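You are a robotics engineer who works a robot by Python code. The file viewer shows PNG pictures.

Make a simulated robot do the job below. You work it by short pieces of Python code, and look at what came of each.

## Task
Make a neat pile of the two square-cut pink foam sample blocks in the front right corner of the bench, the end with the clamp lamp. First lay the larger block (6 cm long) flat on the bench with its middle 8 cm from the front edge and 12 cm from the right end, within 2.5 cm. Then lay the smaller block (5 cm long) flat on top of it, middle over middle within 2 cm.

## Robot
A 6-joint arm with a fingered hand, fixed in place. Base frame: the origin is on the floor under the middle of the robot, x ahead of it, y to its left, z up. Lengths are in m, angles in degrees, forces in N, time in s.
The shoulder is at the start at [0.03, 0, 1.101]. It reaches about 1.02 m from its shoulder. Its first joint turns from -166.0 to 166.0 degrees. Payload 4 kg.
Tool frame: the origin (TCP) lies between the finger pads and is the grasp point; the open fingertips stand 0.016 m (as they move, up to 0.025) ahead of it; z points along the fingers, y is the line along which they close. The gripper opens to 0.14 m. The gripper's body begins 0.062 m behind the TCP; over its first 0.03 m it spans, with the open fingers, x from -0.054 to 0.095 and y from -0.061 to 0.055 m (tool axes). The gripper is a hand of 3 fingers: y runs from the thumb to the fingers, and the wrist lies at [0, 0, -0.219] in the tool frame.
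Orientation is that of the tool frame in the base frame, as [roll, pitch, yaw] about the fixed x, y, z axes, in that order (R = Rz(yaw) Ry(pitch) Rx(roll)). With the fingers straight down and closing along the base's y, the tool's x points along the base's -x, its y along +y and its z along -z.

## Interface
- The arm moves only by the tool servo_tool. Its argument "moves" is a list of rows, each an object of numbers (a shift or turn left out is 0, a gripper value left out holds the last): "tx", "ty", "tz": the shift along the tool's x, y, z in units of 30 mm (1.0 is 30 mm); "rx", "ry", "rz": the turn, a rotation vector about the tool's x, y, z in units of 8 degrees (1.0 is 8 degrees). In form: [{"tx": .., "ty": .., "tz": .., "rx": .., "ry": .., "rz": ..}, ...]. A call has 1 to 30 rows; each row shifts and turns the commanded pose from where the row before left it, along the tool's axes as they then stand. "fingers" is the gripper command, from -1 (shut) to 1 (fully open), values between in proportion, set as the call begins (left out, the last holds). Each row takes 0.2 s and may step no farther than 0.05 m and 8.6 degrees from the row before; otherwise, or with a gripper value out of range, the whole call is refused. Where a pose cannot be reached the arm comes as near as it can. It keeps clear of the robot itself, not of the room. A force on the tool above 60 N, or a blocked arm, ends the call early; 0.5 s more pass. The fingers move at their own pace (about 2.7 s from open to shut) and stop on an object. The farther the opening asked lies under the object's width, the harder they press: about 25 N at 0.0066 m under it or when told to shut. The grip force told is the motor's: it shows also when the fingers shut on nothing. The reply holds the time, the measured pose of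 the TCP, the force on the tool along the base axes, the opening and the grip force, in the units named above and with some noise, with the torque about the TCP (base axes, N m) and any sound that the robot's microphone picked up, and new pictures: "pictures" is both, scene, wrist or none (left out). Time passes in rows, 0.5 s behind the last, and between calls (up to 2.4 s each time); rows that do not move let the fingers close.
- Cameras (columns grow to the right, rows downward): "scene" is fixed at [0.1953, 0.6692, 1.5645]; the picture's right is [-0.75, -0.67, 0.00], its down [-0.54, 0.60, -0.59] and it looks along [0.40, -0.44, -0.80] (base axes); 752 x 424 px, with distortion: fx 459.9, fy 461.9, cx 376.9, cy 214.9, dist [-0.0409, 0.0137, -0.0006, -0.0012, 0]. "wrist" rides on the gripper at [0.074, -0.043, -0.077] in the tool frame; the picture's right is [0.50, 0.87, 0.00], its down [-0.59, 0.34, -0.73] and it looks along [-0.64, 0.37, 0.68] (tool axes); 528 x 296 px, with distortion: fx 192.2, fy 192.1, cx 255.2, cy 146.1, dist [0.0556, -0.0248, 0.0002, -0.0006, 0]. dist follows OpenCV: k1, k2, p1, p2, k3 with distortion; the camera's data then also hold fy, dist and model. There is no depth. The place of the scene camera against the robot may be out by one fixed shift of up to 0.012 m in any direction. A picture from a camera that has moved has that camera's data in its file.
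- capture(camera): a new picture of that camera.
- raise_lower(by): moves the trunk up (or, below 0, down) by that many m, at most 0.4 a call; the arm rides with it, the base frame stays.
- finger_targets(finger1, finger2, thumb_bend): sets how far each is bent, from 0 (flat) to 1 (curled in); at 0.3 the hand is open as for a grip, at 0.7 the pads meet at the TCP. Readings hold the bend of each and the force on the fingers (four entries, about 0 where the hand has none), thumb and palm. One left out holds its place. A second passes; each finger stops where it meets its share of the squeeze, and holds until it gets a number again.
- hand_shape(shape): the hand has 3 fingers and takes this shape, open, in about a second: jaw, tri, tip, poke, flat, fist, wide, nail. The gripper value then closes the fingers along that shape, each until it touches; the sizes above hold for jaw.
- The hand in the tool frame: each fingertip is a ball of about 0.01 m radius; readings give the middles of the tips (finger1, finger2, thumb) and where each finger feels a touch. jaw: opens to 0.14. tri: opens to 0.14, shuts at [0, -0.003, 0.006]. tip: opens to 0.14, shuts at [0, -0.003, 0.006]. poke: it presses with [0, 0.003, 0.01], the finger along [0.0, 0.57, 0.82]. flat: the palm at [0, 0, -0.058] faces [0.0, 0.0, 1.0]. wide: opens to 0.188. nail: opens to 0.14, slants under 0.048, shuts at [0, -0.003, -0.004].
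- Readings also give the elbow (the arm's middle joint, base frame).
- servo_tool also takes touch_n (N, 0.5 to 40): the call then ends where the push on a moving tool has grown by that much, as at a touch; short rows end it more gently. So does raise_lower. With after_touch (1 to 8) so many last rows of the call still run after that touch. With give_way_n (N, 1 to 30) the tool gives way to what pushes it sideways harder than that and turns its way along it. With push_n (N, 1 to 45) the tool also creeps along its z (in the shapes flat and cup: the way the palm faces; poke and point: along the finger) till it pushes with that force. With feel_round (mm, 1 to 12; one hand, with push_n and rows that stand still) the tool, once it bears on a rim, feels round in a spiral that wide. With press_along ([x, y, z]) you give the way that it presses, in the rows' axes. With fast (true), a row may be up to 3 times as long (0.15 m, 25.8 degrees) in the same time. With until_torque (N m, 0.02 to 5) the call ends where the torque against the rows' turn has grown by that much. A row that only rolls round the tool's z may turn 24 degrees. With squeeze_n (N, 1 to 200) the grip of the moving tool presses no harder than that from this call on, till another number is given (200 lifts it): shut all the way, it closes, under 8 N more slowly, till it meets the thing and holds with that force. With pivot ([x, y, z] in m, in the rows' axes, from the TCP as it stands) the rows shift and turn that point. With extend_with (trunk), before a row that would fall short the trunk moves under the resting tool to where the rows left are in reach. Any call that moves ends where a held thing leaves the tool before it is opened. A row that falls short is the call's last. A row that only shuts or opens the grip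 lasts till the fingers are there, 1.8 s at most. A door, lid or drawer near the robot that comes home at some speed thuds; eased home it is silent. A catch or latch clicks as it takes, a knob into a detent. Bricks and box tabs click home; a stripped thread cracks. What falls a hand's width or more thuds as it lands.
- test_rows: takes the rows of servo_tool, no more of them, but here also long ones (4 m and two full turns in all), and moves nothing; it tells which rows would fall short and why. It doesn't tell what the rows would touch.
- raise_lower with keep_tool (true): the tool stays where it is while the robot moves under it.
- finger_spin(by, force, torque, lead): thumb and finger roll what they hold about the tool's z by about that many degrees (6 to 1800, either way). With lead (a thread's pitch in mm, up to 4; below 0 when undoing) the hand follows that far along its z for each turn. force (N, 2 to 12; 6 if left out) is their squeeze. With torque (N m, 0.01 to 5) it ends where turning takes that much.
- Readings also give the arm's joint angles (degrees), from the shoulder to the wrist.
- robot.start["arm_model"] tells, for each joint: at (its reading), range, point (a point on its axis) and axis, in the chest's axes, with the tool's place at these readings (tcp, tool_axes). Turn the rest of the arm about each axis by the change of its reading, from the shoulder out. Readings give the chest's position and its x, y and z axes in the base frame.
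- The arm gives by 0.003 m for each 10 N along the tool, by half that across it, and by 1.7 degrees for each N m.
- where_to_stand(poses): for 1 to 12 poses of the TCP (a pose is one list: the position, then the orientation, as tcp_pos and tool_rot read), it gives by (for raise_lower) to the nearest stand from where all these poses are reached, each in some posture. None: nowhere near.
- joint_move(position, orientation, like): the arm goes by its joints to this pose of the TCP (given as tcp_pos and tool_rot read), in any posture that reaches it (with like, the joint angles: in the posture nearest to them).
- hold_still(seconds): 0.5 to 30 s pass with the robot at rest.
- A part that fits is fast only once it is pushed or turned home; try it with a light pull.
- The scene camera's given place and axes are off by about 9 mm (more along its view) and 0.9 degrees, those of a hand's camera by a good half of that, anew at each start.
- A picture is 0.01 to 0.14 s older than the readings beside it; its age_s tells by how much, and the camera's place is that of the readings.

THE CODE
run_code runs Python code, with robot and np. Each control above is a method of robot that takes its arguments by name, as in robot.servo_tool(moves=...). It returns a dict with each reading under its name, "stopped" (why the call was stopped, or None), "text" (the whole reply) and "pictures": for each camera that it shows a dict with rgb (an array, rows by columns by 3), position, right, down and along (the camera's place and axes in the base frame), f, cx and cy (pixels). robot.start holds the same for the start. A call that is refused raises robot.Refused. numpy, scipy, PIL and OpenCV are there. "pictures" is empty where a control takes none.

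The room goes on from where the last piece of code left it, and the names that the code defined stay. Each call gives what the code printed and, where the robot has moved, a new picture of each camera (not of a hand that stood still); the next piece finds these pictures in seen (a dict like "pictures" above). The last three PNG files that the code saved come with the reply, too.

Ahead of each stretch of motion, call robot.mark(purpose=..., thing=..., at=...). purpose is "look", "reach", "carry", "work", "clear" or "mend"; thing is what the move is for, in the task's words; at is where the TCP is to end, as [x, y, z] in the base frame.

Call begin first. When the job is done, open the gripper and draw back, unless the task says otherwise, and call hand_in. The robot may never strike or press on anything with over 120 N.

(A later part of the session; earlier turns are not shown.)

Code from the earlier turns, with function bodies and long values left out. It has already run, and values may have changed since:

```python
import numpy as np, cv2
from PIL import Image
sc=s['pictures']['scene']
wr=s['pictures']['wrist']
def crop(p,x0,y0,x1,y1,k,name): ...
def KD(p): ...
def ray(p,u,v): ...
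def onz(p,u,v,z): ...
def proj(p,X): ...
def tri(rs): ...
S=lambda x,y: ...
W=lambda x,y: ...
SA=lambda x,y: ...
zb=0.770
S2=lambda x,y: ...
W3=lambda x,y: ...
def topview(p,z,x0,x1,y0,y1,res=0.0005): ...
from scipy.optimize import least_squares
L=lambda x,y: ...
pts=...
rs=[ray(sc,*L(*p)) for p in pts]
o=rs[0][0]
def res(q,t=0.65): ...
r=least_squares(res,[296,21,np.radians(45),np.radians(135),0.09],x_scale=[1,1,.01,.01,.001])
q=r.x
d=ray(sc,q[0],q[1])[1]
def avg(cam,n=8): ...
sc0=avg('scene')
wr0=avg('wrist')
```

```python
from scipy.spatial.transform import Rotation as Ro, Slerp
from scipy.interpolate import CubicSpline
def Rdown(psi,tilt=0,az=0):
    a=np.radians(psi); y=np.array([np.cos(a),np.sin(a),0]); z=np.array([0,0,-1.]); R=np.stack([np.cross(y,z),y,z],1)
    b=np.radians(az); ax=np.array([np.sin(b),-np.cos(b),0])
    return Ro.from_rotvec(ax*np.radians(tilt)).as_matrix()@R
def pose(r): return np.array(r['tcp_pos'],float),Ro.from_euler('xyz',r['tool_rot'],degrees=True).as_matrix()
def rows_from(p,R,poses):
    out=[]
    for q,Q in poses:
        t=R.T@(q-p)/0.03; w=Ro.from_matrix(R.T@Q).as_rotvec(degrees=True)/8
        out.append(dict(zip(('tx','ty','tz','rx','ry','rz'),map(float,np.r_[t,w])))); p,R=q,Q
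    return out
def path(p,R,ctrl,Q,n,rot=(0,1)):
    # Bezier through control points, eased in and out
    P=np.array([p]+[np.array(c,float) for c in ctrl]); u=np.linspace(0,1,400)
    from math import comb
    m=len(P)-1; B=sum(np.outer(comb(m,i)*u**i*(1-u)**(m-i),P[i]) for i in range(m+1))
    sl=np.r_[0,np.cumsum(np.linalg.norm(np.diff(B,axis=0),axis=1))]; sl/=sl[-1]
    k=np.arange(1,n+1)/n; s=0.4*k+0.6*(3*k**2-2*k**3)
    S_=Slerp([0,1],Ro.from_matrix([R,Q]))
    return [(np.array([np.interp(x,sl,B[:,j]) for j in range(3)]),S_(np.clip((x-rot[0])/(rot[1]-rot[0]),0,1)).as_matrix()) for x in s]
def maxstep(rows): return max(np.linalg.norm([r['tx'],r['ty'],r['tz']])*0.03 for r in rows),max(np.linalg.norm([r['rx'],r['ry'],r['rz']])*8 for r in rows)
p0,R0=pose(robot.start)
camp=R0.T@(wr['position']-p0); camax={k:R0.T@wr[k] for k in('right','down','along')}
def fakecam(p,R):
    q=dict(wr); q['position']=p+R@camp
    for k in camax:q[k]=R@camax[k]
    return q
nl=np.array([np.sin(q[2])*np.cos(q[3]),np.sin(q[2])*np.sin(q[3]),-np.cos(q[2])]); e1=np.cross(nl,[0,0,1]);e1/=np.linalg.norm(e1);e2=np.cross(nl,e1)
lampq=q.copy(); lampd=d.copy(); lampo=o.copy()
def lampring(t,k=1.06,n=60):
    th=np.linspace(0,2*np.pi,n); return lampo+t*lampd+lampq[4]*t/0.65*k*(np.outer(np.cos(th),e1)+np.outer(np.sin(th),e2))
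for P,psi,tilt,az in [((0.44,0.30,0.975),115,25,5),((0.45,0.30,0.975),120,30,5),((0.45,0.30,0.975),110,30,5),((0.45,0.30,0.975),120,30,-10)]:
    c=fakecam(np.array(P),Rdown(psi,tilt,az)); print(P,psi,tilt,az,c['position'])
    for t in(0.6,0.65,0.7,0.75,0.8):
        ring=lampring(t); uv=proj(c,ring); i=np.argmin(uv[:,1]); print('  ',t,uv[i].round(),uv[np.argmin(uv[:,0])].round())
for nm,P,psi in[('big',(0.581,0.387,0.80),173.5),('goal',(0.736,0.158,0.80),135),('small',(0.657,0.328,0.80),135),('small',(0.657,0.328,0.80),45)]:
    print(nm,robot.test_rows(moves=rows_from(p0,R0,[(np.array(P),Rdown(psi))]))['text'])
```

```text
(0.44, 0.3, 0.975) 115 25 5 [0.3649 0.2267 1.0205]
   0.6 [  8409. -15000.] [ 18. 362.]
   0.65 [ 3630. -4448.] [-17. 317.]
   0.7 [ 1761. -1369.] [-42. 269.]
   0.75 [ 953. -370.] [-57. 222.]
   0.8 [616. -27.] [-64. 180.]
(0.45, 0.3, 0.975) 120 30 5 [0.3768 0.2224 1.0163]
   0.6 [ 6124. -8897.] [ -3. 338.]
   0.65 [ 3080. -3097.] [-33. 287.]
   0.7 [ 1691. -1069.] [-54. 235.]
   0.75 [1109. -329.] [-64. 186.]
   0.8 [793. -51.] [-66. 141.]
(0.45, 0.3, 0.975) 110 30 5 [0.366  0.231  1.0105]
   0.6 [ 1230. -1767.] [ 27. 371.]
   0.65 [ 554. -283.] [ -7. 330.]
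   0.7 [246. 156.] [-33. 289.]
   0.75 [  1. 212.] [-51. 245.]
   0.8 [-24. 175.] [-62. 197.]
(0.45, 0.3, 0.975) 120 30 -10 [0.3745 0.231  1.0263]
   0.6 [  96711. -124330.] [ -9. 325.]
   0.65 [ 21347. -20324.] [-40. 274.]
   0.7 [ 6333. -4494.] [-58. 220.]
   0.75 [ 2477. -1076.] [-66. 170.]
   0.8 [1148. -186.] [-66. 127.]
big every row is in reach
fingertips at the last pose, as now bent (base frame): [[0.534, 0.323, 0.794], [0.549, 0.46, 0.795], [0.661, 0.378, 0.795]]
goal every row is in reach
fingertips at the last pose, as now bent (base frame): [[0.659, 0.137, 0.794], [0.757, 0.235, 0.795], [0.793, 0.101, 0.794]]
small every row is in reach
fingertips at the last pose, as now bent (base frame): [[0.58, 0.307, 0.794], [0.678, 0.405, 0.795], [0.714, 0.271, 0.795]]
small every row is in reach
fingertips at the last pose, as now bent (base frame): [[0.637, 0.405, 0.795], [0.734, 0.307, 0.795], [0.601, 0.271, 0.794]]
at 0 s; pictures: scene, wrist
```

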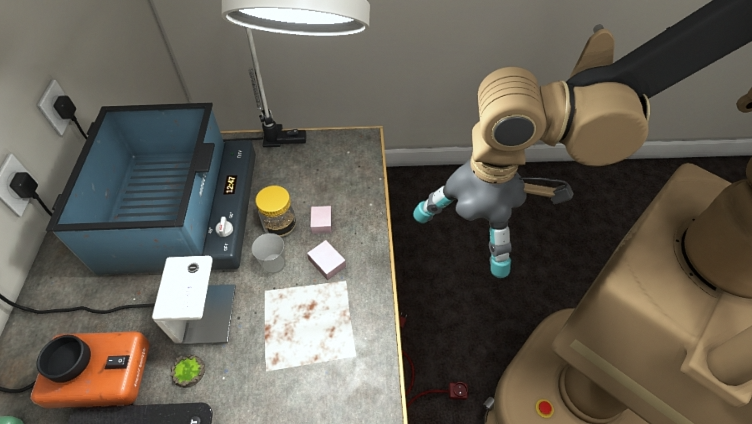

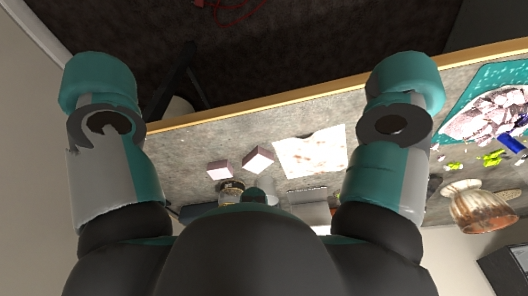

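```python
m=Image.new('L',(528,296),0)
from PIL import ImageDraw
ImageDraw.Draw(m).polygon([(58,295),(75,235),(62,150),(58,70),(80,48),(125,52),(170,200),(240,185),(275,185),(335,200),(365,70),(410,48),(447,70),(430,230),(422,265),(445,295)],fill=1)
mask=np.array(m)>0
def vis(c,X):
    Y=X-c['position']; z=Y@c['along']; r=np.hypot(Y@c['right'],Y@c['down'])/np.maximum(z,1e-6)
    uv=proj(c,X); ok=(z>0)&(r<1.6)&(uv[:,0]>3)&(uv[:,0]<524)&(uv[:,1]>3)&(uv[:,1]<292)
    ok[ok]=~mask[uv[ok,1].astype(int),uv[ok,0].astype(int)]; return ok
out=[]
for tilt in(15,20,25,30,35):
  best=[]
  for psi in range(90,135,5):
    for az in range(-60,60,10):
      R=Rdown(psi,tilt,az); P=np.array([0.385,0.285,1.205])+0.219*R[:,2]
      c=fakecam(P,R); v=[vis(c,lampring(t)).sum() for t in(0.6,0.65,0.7,0.75,0.8)]
      best.append((sum(min(x,6) for x in v),sum(v),psi,az,v,P.round(3)))
  best.sort(key=lambda b:(-b[0],-b[1]))
  print(tilt); [print('  ',b) for b in best[:4]]
```

```text
15
   (np.int64(12), np.int64(18), 105, -30, [np.int64(0), np.int64(0), np.int64(0), np.int64(7), np.int64(11)], array([0.434, 0.257, 0.993]))
   (np.int64(12), np.int64(18), 105, -20, [np.int64(0), np.int64(0), np.int64(0), np.int64(8), np.int64(10)], array([0.438, 0.266, 0.993]))
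   (np.int64(12), np.int64(18), 105, -10, [np.int64(0), np.int64(0), np.int64(0), np.int64(8), np.int64(10)], array([0.441, 0.275, 0.993]))
   (np.int64(12), np.int64(16), 100, -20, [np.int64(0), np.int64(0), np.int64(0), np.int64(6), np.int64(10)], array([0.438, 0.266, 0.993]))
20
   (np.int64(18), np.int64(28), 110, -10, [np.int64(0), np.int64(0), np.int64(6), np.int64(10), np.int64(12)], array([0.459, 0.272, 0.999]))
   (np.int64(18), np.int64(28), 110, 0, [np.int64(0), np.int64(0), np.int64(6), np.int64(10), np.int64(12)], array([0.46 , 0.285, 0.999]))
   (np.int64(17), np.int64(25), 110, 10, [np.int64(0), np.int64(0), np.int64(5), np.int64(9), np.int64(11)], array([0.459, 0.298, 0.999]))
   (np.int64(16), np.int64(27), 110, -20, [np.int64(0), np.int64(0), np.int64(4), np.int64(10), np.int64(13)], array([0.455, 0.259, 0.999]))
25
   (np.int64(18), np.int64(39), 115, -30, [np.int64(0), np.int64(0), np.int64(9), np.int64(13), np.int64(17)], array([0.465, 0.239, 1.007]))
   (np.int64(18), np.int64(39), 115, -20, [np.int64(0), np.int64(0), np.int64(10), np.int64(13), np.int64(16)], array([0.472, 0.253, 1.007]))
   (np.int64(18), np.int64(38), 115, -10, [np.int64(0), np.int64(0), np.int64(9), np.int64(13), np.int64(16)], array([0.476, 0.269, 1.007]))
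   (np.int64(18), np.int64(37), 115, -40, [np.int64(0), np.int64(0), np.int64(6), np.int64(13), np.int64(18)], array([0.456, 0.226, 1.007]))
30
   (np.int64(24), np.int64(62), 120, -10, [np.int64(0), np.int64(9), np.int64(12), np.int64(17), np.int64(24)], array([0.493, 0.266, 1.015]))
   (np.int64(24), np.int64(61), 120, -20, [np.int64(0), np.int64(7), np.int64(13), np.int64(17), np.int64(24)], array([0.488, 0.248, 1.015]))
   (np.int64(24), np.int64(57), 120, 0, [np.int64(0), np.int64(8), np.int64(11), np.int64(16), np.int64(22)], array([0.494, 0.285, 1.015]))
   (np.int64(24), np.int64(54), 125, -10, [np.int64(0), np.int64(6), np.int64(12), np.int64(16), np.int64(20)], array([0.493, 0.266, 1.015]))
35
   (np.int64(24), np.int64(80), 125, -10, [np.int64(0), np.int64(12), np.int64(16), np.int64(24), np.int64(28)], array([0.509, 0.263, 1.026]))
   (np.int64(24), np.int64(78), 125, -30, [np.int64(0), np.int64(9), np.int64(16), np.int64(24), np.int64(29)], array([0.494, 0.222, 1.026]))
   (np.int64(24), np.int64(77), 125, -20, [np.int64(0), np.int64(12), np.int64(17), np.int64(24), np.int64(24)], array([0.503, 0.242, 1.026]))
   (np.int64(24), np.int64(74), 125, 0, [np.int64(0), np.int64(11), np.int64(16), np.int64(22), np.int64(25)], array([0.511, 0.285, 1.026]))
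at 0 s; pictures: none, as the robot has not moved
```

```python
cur=[p0,R0]
def go(poses,**kw):
    rows=rows_from(cur[0],cur[1],poses); ms=maxstep(rows); assert ms[0]<0.049 and ms[1]<8.5,ms
    r=robot.servo_tool(moves=rows,**kw)
    if r['stopped']: cur[:]=pose(r)
    else: cur[:]=poses[-1]
    for k in('stopped','time','tcp_pos','tool_rot','wrist_force','gripper_width','grasp_force','bend','finger forces','fingertips','joint angles','elbow'): print(k,r.get(k))
    print([k for k in r if k not in robot.start], 'cmd',cur[0])
    global last; last=r
    return r
P=np.array([0.46,0.29,0.985])
robot.mark(purpose='look',thing='clamp lamp head, on the way to the larger block',at=P.tolist())
r=go(path(*cur,[P],Rdown(113,23,0),6),fingers=0.2)
wr1=avg('wrist',4); sc1=avg('scene',4)
im=cv2.resize(wr1['rgb'],None,fx=3,fy=3,interpolation=cv2.INTER_CUBIC); Image.fromarray(im).save('a.png')
```

```text
stopped None
time 1.7
tcp_pos [0.4594, 0.2892, 0.9857]
tool_rot [-170.6, 21.2, -155.0]
wrist_force [-0.6, 0.2, -0.1]
gripper_width 0.082
grasp_force 0.2
bend [0.46, 0.47, 0.47]
finger forces [0.1, 0.0, 0.1, 0.1, 0.0, 0.0]
fingertips [[0.0452, 0.0262, 0.0055], [-0.0441, 0.0259, 0.0045], [0.0001, -0.0507, 0.0045]]
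joint angles [-40.1, 20.7, 0.0, 139.2, -15.2, 72.4, -70.7]
elbow [0.1272, 0.0804, 1.4423]
["joints allow a turn about the tool's z of"] cmd [0.46  0.29  0.985]
at 2 s; pictures: scene, wrist, a.png
```

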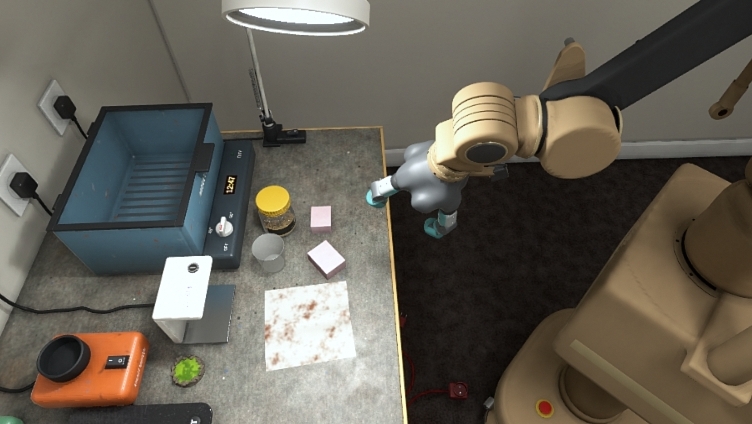

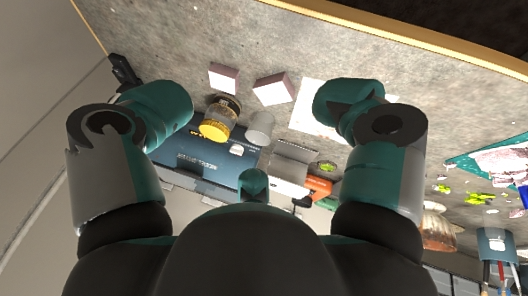

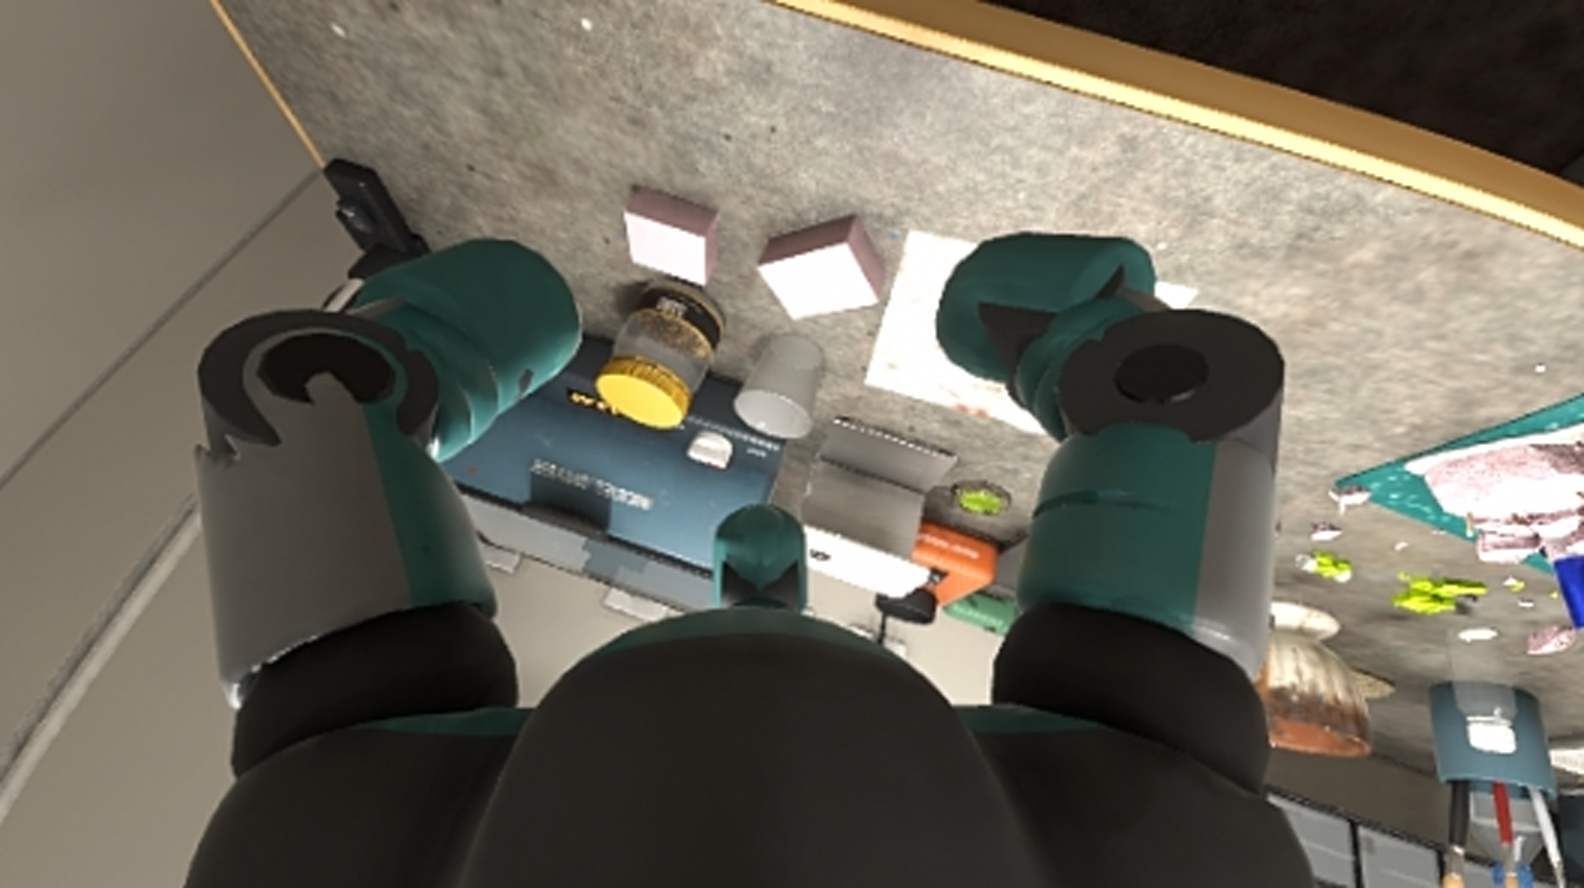

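```python
im=cv2.resize(wr1['rgb'],None,fx=3,fy=3,interpolation=cv2.INTER_CUBIC)
for t,col in zip((0.6,0.65,0.68,0.7,0.75,0.8),((255,0,0),(255,128,0),(255,255,0),(0,255,0),(0,255,255),(0,0,255))):
    X=lampring(t,n=200); Y=X-wr1['position']; ok=np.hypot(Y@wr1['right'],Y@wr1['down'])/(Y@wr1['along'])<1.6; ok&=(Y@wr1['along'])>0
    if ok.any():
        for u,v in proj(wr1,X[ok]): cv2.circle(im,(int(u*3+1),int(v*3+1)),2,col,-1)
Image.fromarray(im[400:,:500]).save('a.png')
crop(wr1,195,50,315,120,12,'b.png')
crop(sc1,290,195,360,290,12,'c.png')
# lamp lower arm direction
def planeN(p,a,b): return np.cross(ray(p,*a)[1],ray(p,*b)[1])
n1=planeN(sc,L(404,700),L(294,175)); n2=planeN(wr1,W3(196,515),W3(5,800)); dd=np.cross(n1,n2); dd/=np.linalg.norm(dd); dd*=np.sign(dd[2]); print(dd,np.degrees(np.arctan2(dd[1],dd[0])))
```

```text
[-0.1518  0.0635  0.9864] 157.294037364094
at 2 s; pictures: a.png, b.png, c.png
```

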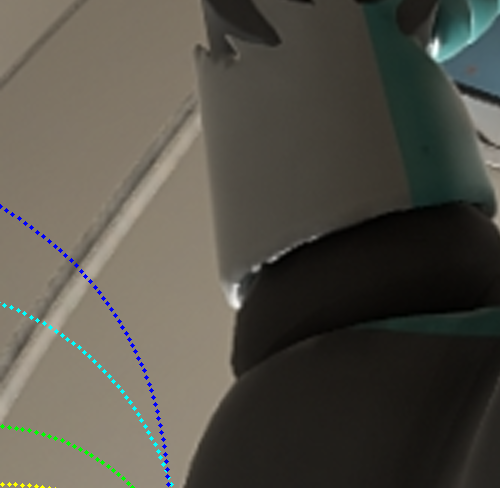

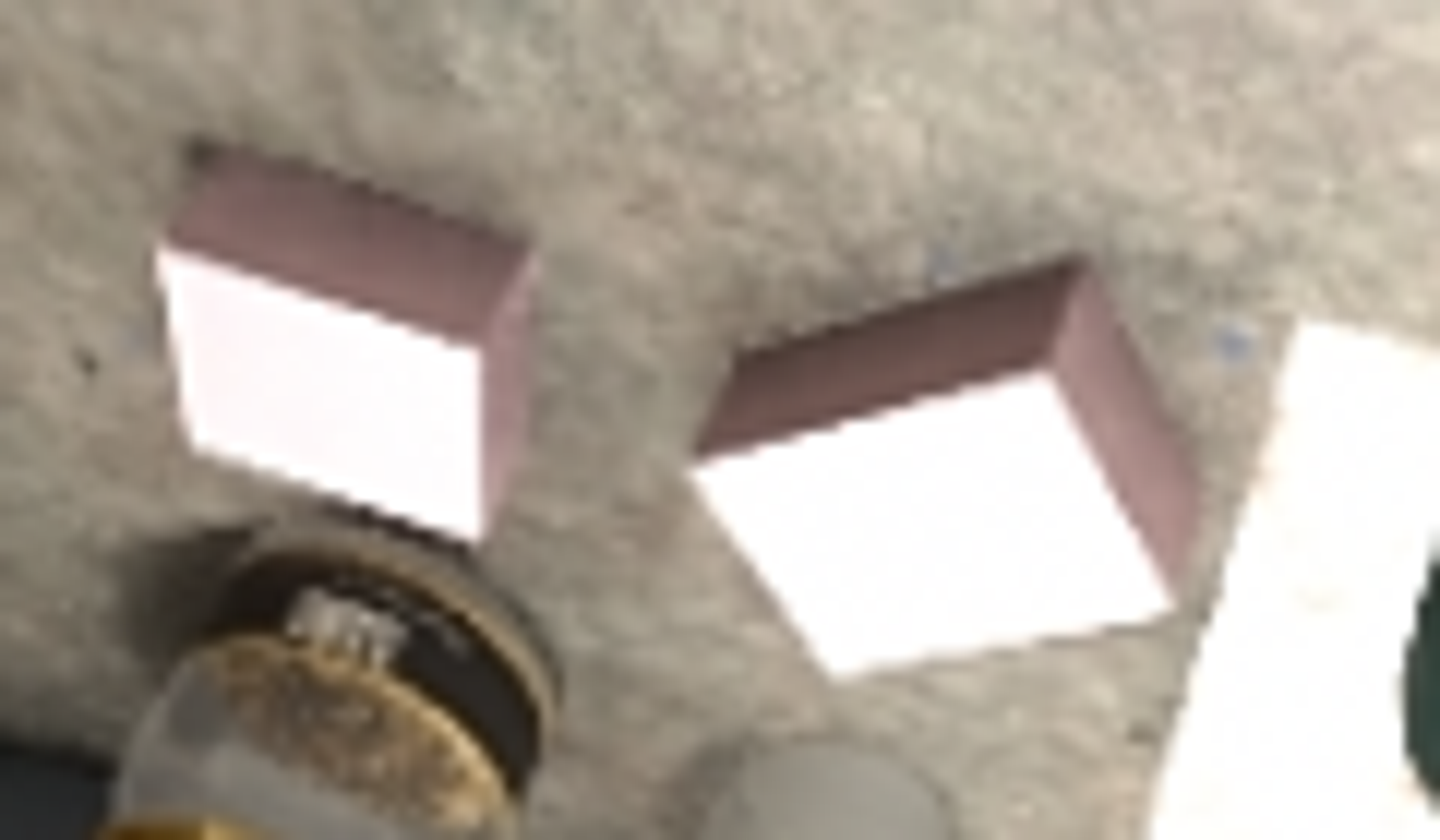

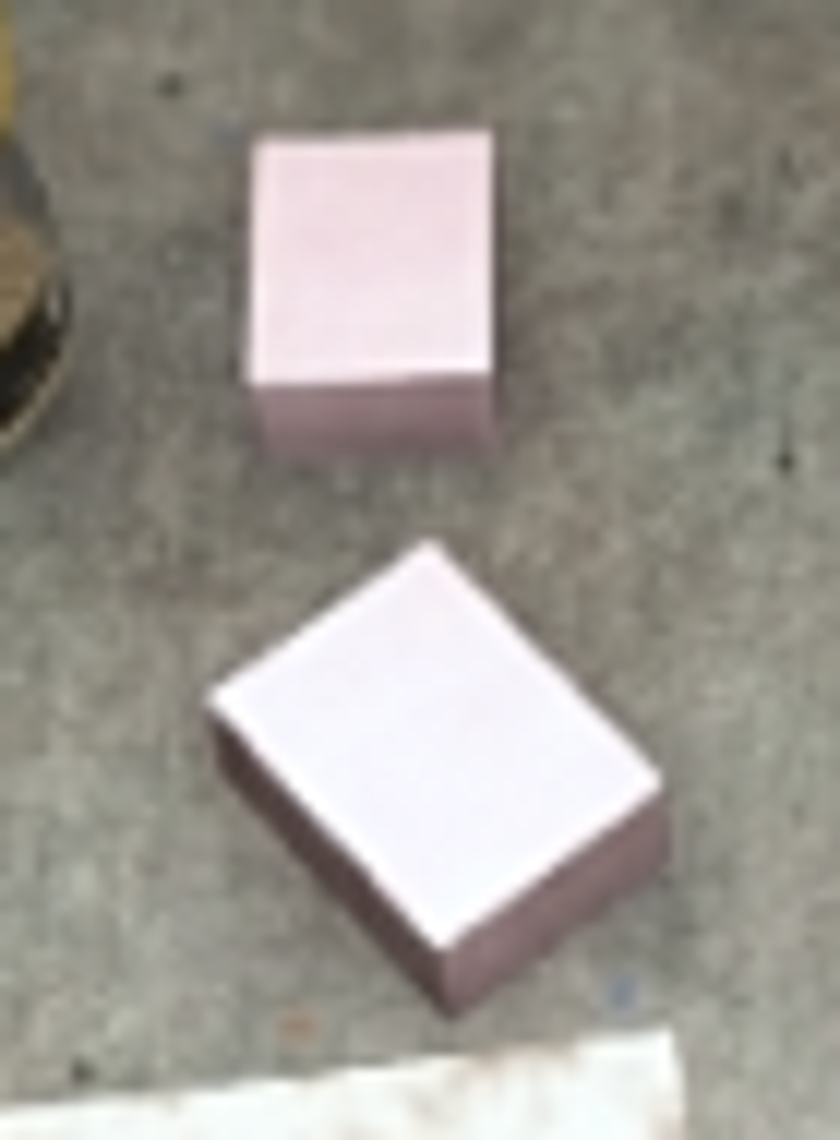

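```python
W1=lambda x,y:(195+x/12-.5,50+y/12-.5); W6=lambda x,y:(130+x/6-.5,100+y/6-.5); S10=lambda x,y:(340+x/10-.5,110+y/10-.5)
views={'sc':(sc0,'s'),'w0':(wr0,'w'),'w1':(wr1,'w')}
obs=[]
def add(v,f,**k):
    for n,xy in k.items(): obs.append((v,n,np.array(f(*xy))))
add('sc',S,bA=(430,538),bB=(207,699),bC=(442,950),bD=(664,783),bCb=(453,1020),bDb=(672,848),s1=(254,138),s2=(493,130),s3=(492,372),s4=(249,384),s3b=(491,447),s4b=(266,455),
    k_blue=(622,992),k_d1=(786,458),k_d2=(170,85),k_d3=(80,1072))
add('sc',SA,k_w1=(754,523),k_w2=(642,262),k_d4=(488,350))
add('w0',W6,bA=(672,405),bB=(767,446),bC=(866,367),bD=(771,321),bDb=(769,271),s1=(502,482),s2=(459,426),s3=(582,403),s4=(620,460),s3b=(584,356),k_w1=(314,243),k_d1=(548,269),k_d2=(458,465),k_d4=(240,465))
add('w1',W1,bA=(690,468),bB=(835,681),bC=(1176,606),bD=(1048,372),bDb=(1083,256),bAb=(738,354),s1=(190,446),s2=(156,245),s3=(481,350),s4=(482,545),s3b=(535,248),k_blue=(1233,342),k_d2=(88,363),k_d3=(1140,732))
add('w1',W3,k_w1=(586,24),k_w2=(339,30),k_d1=(726,136),k_d4=(470,168))
def corr(v,x):
    p,kind=views[v]; q=dict(p); A=np.stack([p['right'],p['down'],p['along']],1); e=x[0:6] if kind=='s' else x[6:12]
    q['position']=p['position']+A@e[:3]; B=A@Ro.from_rotvec(e[3:]).as_matrix(); q['right'],q['down'],q['along']=B.T; return q
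def corners(b,z):
    cx,cy,a,Lx,Wy,H=b; u=np.array([np.cos(a),np.sin(a),0]);w=np.array([-np.sin(a),np.cos(a),0]);c=np.array([cx,cy,z+H])
    return [c+u*Lx/2*i+w*Wy/2*j for i,j in((1,-1),(1,1),(-1,1),(-1,-1))]
def solve(x0=None,verbose=True):
    ks=sorted({n for _,n,_ in obs if n.startswith('k_')})
    x0=np.r_[np.zeros(12),0.77,[0.581,0.387,np.radians(-6.5),0.06,0.045,0.025],[0.657,0.328,np.radians(-44.5),0.05,0.04,0.025],np.concatenate([onz(sc,*[o for v,n,o in obs if n==k and v=='sc'][0],0.77)[:2] for k in ks])]
    def pts(x):
        z=x[12];P={}
        for names,b in((('bA','bB','bC','bD'),x[13:19]),(('s2','s1','s4','s3'),x[19:25])):
            for n,c in zip(names,corners(b,z)): P[n]=c;P[n+'b']=np.array([c[0],c[1],z])
        for i,k in enumerate(ks):P[k]=np.r_[x[25+2*i:27+2*i],z]
        return P
    def f(x):
        P=pts(x);C={v:corr(v,x) for v in views}
        r=np.concatenate([(proj(C[v],P[n])[0]-o)/0.4 for v,n,o in obs])
        return np.r_[r,x[0:3]/[0.006,0.006,0.009],x[3:6]/np.radians(0.55),x[6:9]/[0.003,0.003,0.004],x[9:12]/np.radians(0.33)]
    r=least_squares(f,x0,x_scale=0.001,loss='soft_l1',f_scale=2); x=r.x; sd=np.sqrt(np.diag(np.linalg.inv(r.jac.T@r.jac)))
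    if verbose:
        print('scene',x[:3],np.degrees(x[3:6]),'wrist',x[6:9],np.degrees(x[9:12])); print('z',x[12],sd[12]); print('big',x[13:19],np.degrees(x[15]),sd[13:15]); print('small',x[19:25],np.degrees(x[21]),sd[19:21])
        e=r.fun[:2*len(obs)].reshape(-1,2)*0.4; print('rms',np.sqrt((e**2).mean()),[(obs[i][0],obs[i][1],e[i].round(1)) for i in range(len(obs)) if np.abs(e[i]).max()>0.9])
    return x
X=solve()
scc=corr('sc',X); zb=X[12]
for n,uv in [('corner',S10(430,160)),('front1',SA(886,990)),('front2',S2(816,845)),('end1',SA(10,155)),('jar',SA(308,622)),('cup',SA(266,815))]: print(n,onz(scc,*uv,zb))
```

```text
scene [-0.0033  0.0014  0.0051] [-0.4247  0.169  -0.3348] wrist [ 0.0021 -0.0017 -0.0062] [-0.1741  0.2976  0.1343]
z 0.7691146951308331 0.00547716908699723
big [ 0.5769  0.3918 -0.1063  0.0612  0.0455  0.0242] -6.08940597740067 [0.0035 0.0036]
small [ 0.6542  0.332  -0.7781  0.0509  0.0406  0.0241] -44.58287722408352 [0.0046 0.0036]
rms 0.2508700376307277 []
corner [0.7533 0.0267 0.7691]
front1 [0.425  0.3564 0.7691]
front2 [0.2687 0.5117 0.7691]
end1 [1.0347 0.3058 0.7691]
jar [0.714  0.3912 0.7691]
cup [0.6559 0.4638 0.7691]
at 2 s; pictures: none, as the robot has not moved
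```

```python
robot.mark(purpose='reach',thing='larger pink foam block',at=[0.577,0.392,0.79])
r=go(path(*cur,[(0.565,0.382,0.92),(0.577,0.392,0.84)],Rdown(173.9),13,rot=(0,0.95)))
wr2=avg('wrist',4); sc2=avg('scene',4)
Image.fromarray(cv2.resize(wr2['rgb'],None,fx=3,fy=3,interpolation=cv2.INTER_CUBIC)).save('a.png')
crop(sc2,230,100,450,320,5,'b.png')
```

```text
stopped None
time 4.8
tcp_pos [0.5761, 0.3926, 0.8397]
tool_rot [-179.7, 0.0, -95.9]
wrist_force [0.1, 0.8, 0.0]
gripper_width 0.0838
grasp_force 0.1
bend [0.46, 0.46, 0.46]
finger forces [0.0, 0.0, 0.1, 0.1, 0.0, 0.1]
fingertips [[0.0452, 0.0262, 0.0055], [-0.0447, 0.0258, 0.0041], [-0.0001, -0.0518, 0.0056]]
joint angles [-35.6, 60.8, 0.0, 130.7, -0.1, 89.9, -138.4]
elbow [0.2868, 0.1849, 1.2782]
["joints allow a turn about the tool's z of"] cmd [0.577 0.392 0.84 ]
at 5 s; pictures: scene, wrist, a.png, b.png
```

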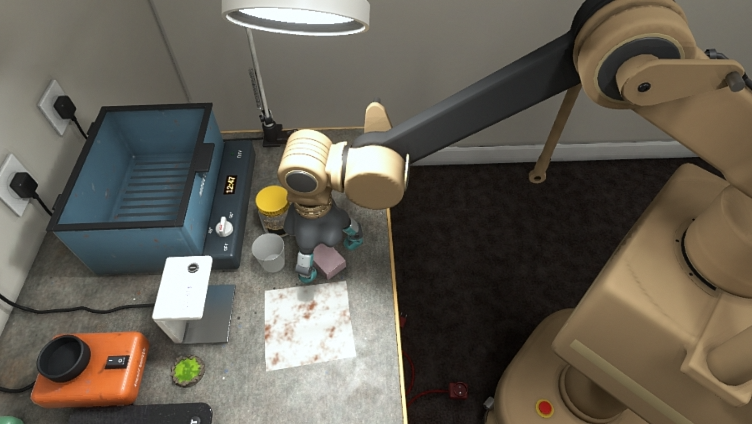

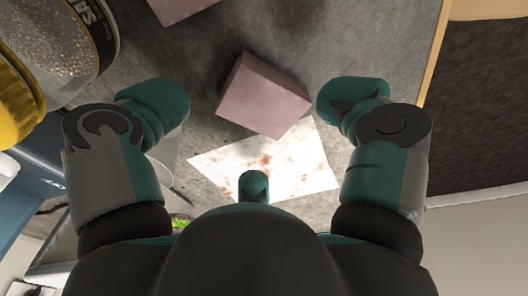

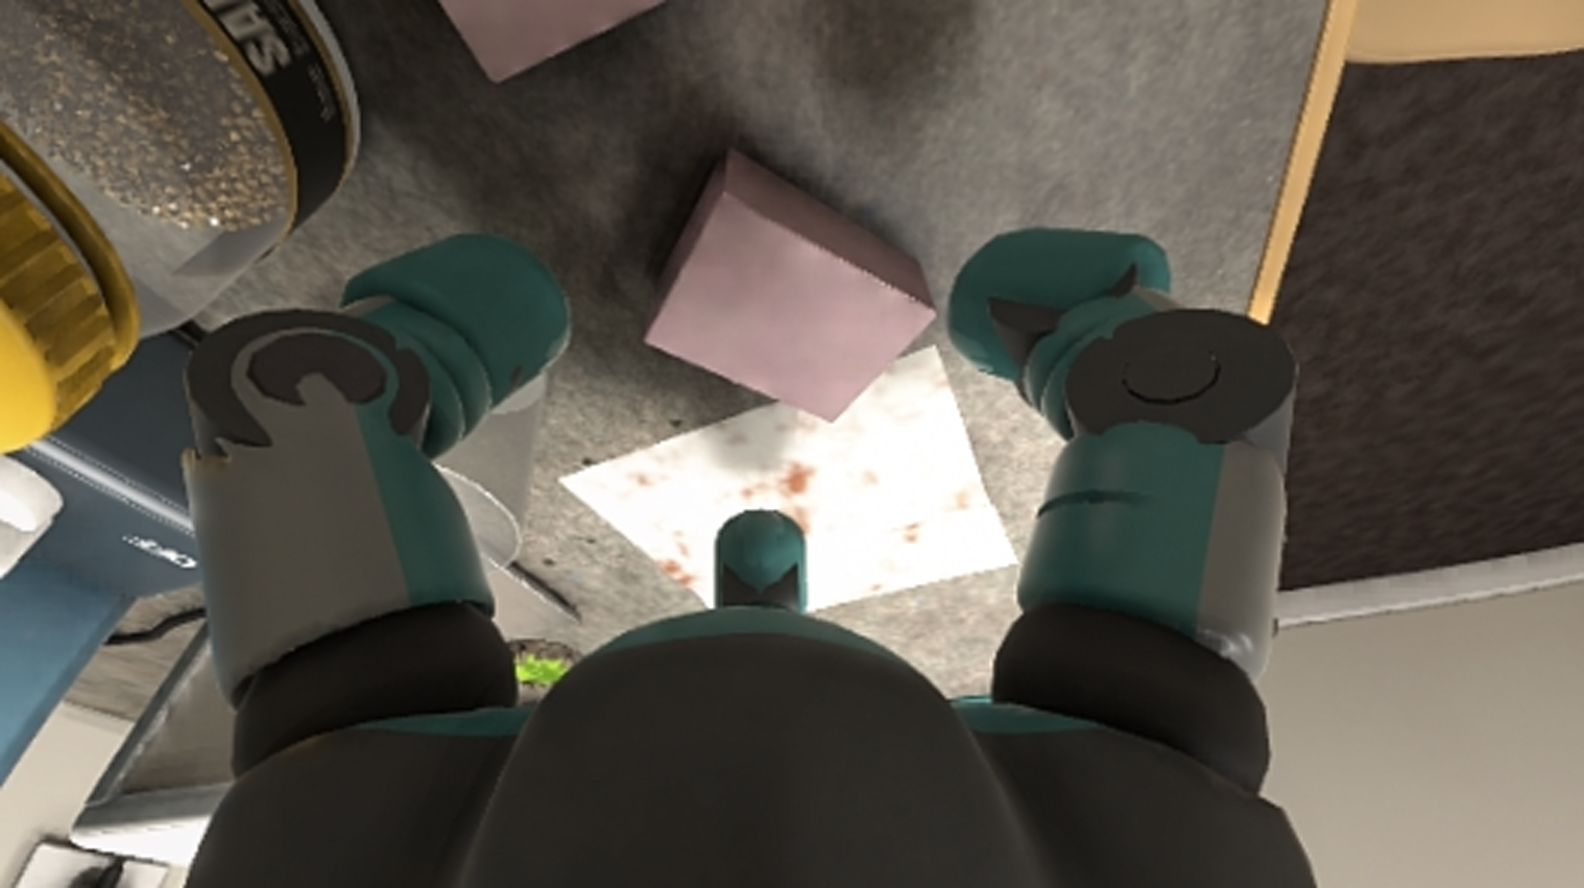

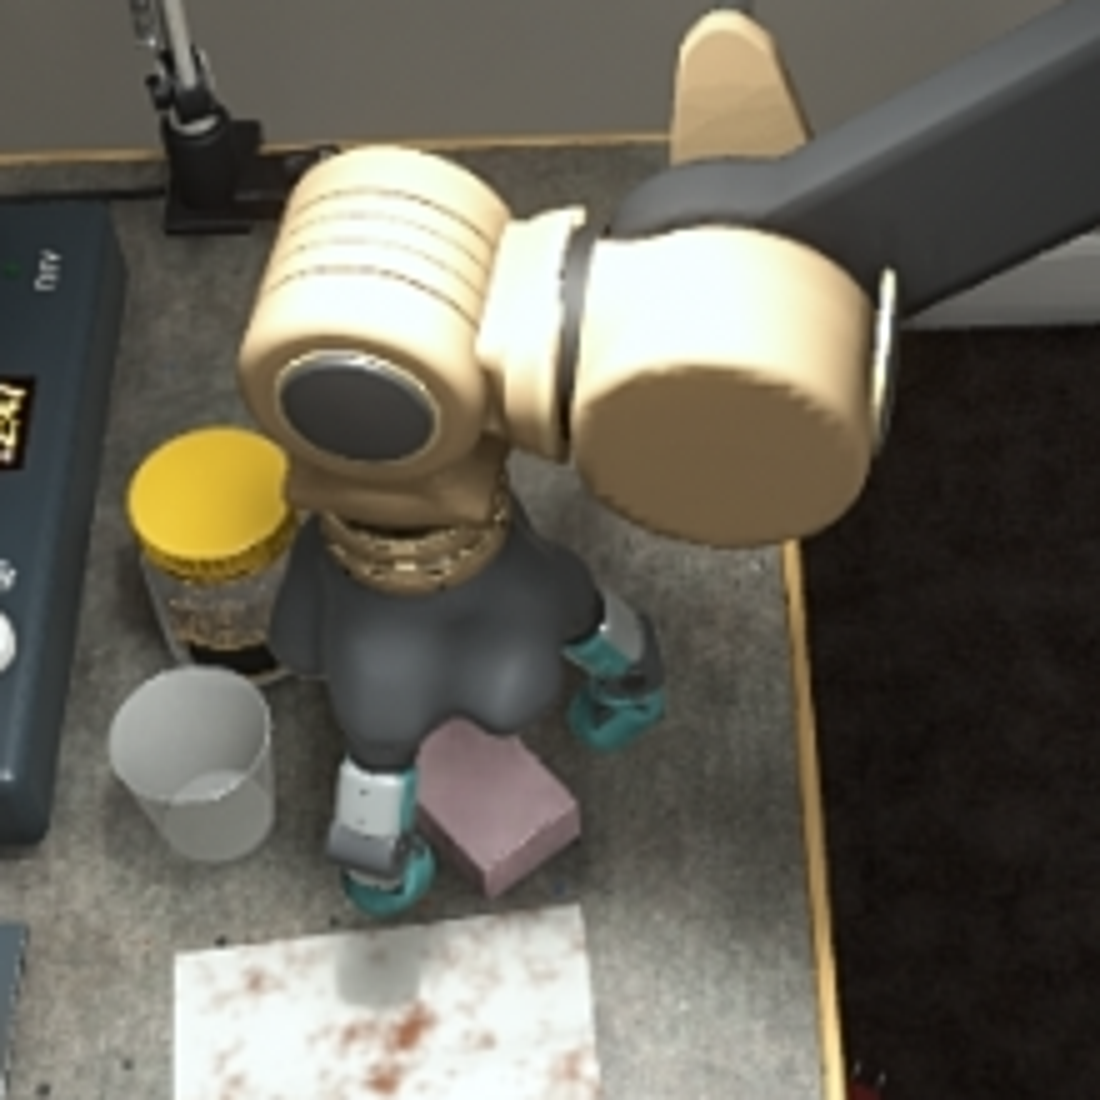

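```python
views['w2']=(wr2,'w')
add('w2',W3,bA=(724,193),bB=(645,342),bC=(833,422),bD=(936,314),bAb=(731,148),s4=(497,83),k_d3=(675,423))
add('sc',SA,k_p1=(631,905),k_p2=(225,955)); add('w2',W3,k_p1=(935,346),k_p2=(558,481)); add('w0',W6,k_p1=(851,256),k_p2=(947,476)); add('w1',W3,k_p1=(909,230),k_p2=(864,382))
X=solve(); scc=corr('sc',X); zb=X[12]
for n,uv in [('corner',S10(430,160)),('front1',SA(886,990)),('front2',S2(816,845)),('end1',SA(10,155)),('jar',SA(308,622)),('cup',SA(266,815))]: print(n,onz(scc,*uv,zb))
p2,R2=pose(last); w2=corr('w2',X)
SB=lambda x,y:(230+x/5-.5,100+y/5-.5)
im=cv2.resize(wr2['rgb'],None,fx=3,fy=3,interpolation=cv2.INTER_CUBIC)
im2=cv2.resize(sc2['rgb'][100:320,230:450],None,fx=5,fy=5,interpolation=cv2.INTER_CUBIC)
for t in last['fingertips']:
    Pw=p2+R2@np.array(t); u,v=proj(w2,Pw)[0]; cv2.circle(im,(int(u*3+1),int(v*3+1)),int(0.01*192*3/((Pw-w2['position'])@w2['along'])),(255,0,0),1)
    u,v=proj(scc,Pw)[0]; cv2.circle(im2,(int((u-230)*5+2),int((v-100)*5+2)),int(0.01*460*5/((Pw-scc['position'])@scc['along'])),(255,0,0),1)
Image.fromarray(im).save('a.png');Image.fromarray(im2).save('b.png')
# knuckle disc of finger1: on the plane 11 mm beside the finger's radial plane
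o_,d_=ray(w2,*W3(1170,372)); o_=R2.T@(o_-p2); d_=R2.T@d_; er=np.array([.866,.5,0]); et=np.array([.5,-.866,0])
for w in(0.010,0.013):
    K=o_+d_*(w-o_@et)/(d_@et); print('knuckle r,z',K@er,K[2],'disc radius',115/3/192*(K-o_)@(R2.T@w2['along']))
# lamp from finger2's shadow
sh=onz(scc,*SB(378,975),zb); tip=p2+R2@np.array(last['fingertips'][1]); print('light',tri([(sh,(tip-sh)/np.linalg.norm(tip-sh)),(lampo,lampd)]))
```

```text
scene [-0.0018 -0.0001  0.0203] [-0.4034  0.3797 -0.221 ] wrist [ 0.0015  0.0003 -0.0086] [-0.1618  0.3617  0.294 ]
z 0.7775358704726039 0.00155709358706503
big [ 0.5711  0.3877 -0.1124  0.0594  0.0446  0.0238] -6.440095420514485 [0.0011 0.0008]
small [ 0.6465  0.329  -0.7816  0.0497  0.0397  0.0236] -44.78255894703877 [0.0014 0.0012]
rms 0.25133134910160515 []
corner [0.7422 0.0307 0.7775]
front1 [0.4231 0.3535 0.7775]
front2 [0.2712 0.5056 0.7775]
end1 [1.017  0.3023 0.7775]
jar [0.7049 0.3866 0.7775]
cup [0.6485 0.4575 0.7775]
knuckle r,z 0.06655134876549627 -0.0251047787506306 disc radius 0.015079055923565964
knuckle r,z 0.0656709185582791 -0.027570906432352278 disc radius 0.01442613347274563
light (array([0.5987, 0.3137, 1.2384]), [np.float64(0.03753459728586436), np.float64(0.03753459728586426)])
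at 5 s; pictures: a.png, b.png
```

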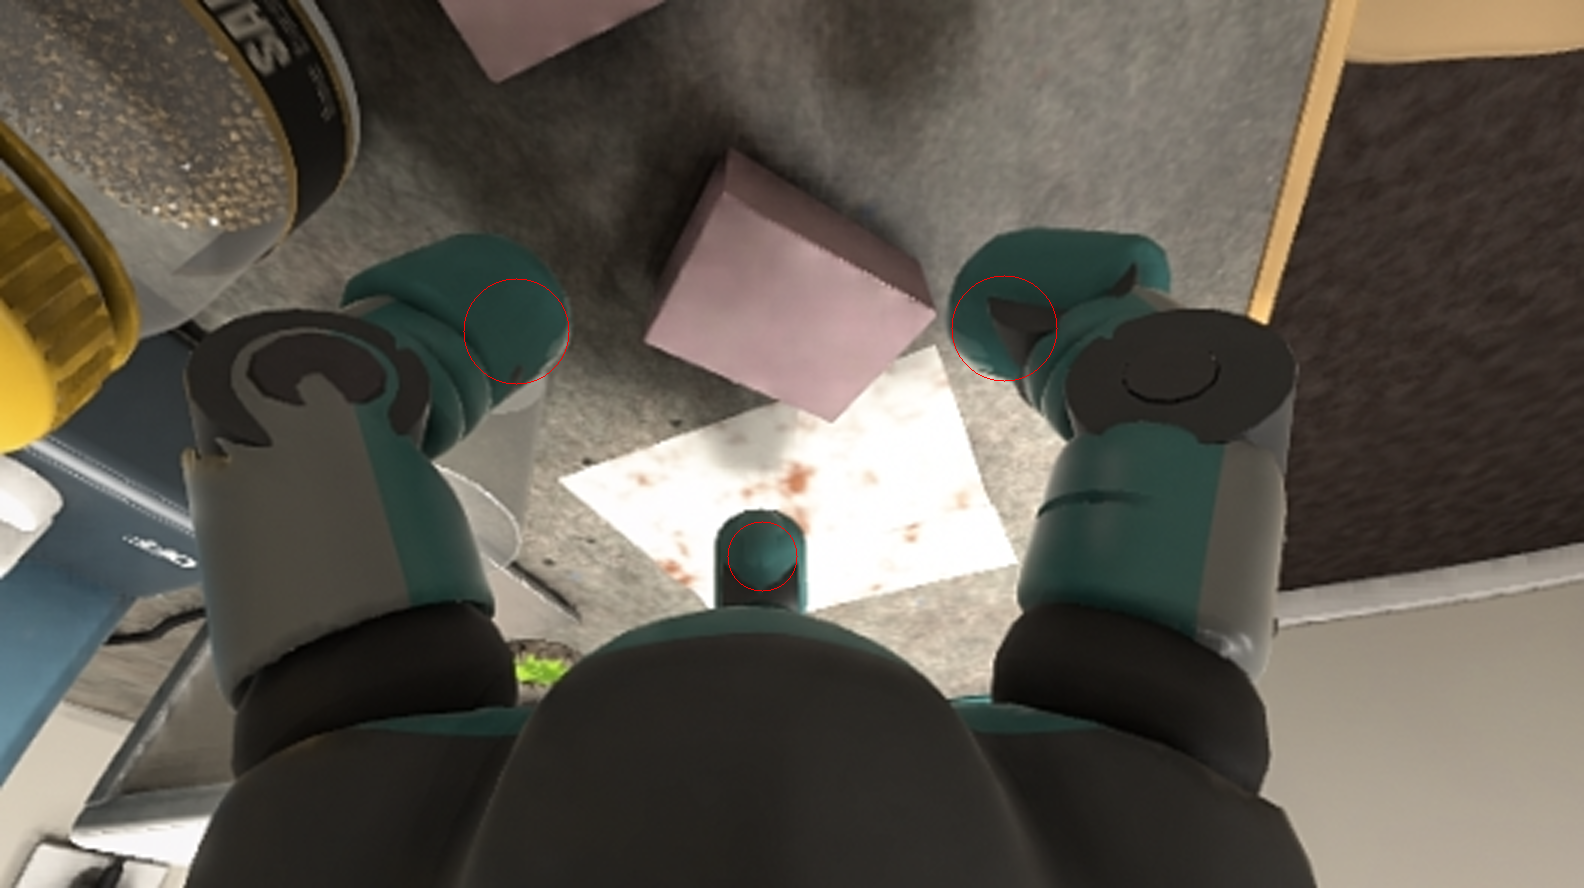

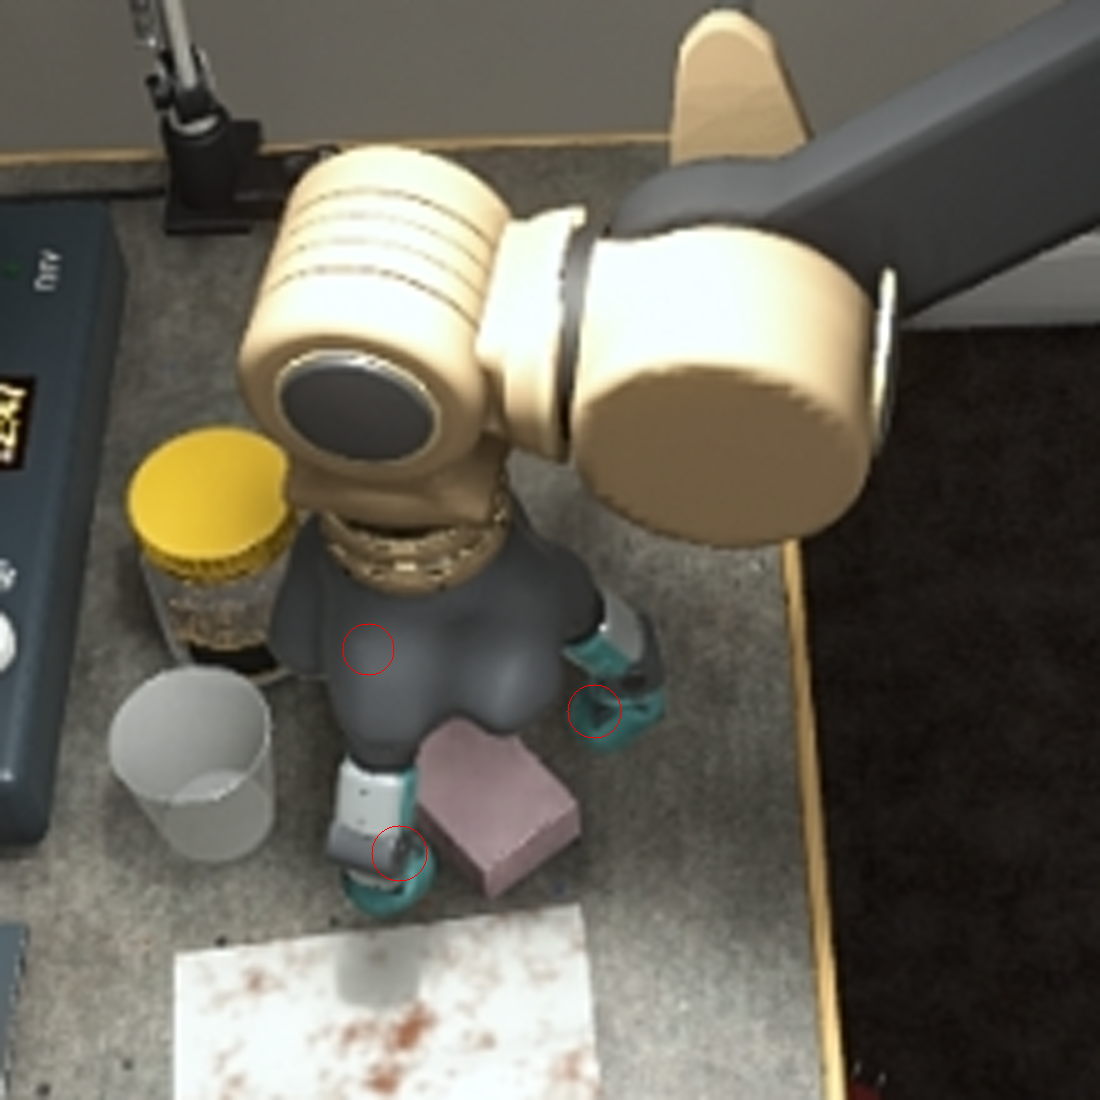

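```python
G=np.array([0.5712,0.3880,0.797])
robot.mark(purpose='reach',thing='larger pink foam block',at=G.tolist())
Rb=Rdown(173.6)
ps=[(np.array(p),Rb) for p in[(0.5745,0.3903,0.834),(0.572,0.3886,0.826),(G[0],G[1],0.817),(G[0],G[1],0.809),(G[0],G[1],0.803),(G[0],G[1],0.7995),G]]
r=go(ps,touch_n=2)
wr3=avg('wrist',3); sc3=avg('scene',3)
Image.fromarray(cv2.resize(wr3['rgb'],None,fx=3,fy=3,interpolation=cv2.INTER_CUBIC)).save('a.png')
crop(sc3,260,190,400,320,8,'b.png')
```

```text
stopped None
time 7.2
tcp_pos [0.5724, 0.3876, 0.7971]
tool_rot [-179.9, 0.0, -96.5]
wrist_force [0.2, -0.9, 1.1]
gripper_width 0.0838
grasp_force 0.1
bend [0.46, 0.46, 0.46]
finger forces [0.0, 0.0, 0.0, 0.0, 0.0, 0.0]
fingertips [[0.0452, 0.0262, 0.0055], [-0.0447, 0.0258, 0.0041], [-0.0001, -0.0518, 0.0056]]
joint angles [-35.6, 64.7, 0.0, 135.3, -0.1, 89.9, -137.9]
elbow [0.2952, 0.1934, 1.2555]
["joints allow a turn about the tool's z of"] cmd [0.5712 0.388  0.797 ]
at 7 s; pictures: scene, wrist, a.png, b.png
```

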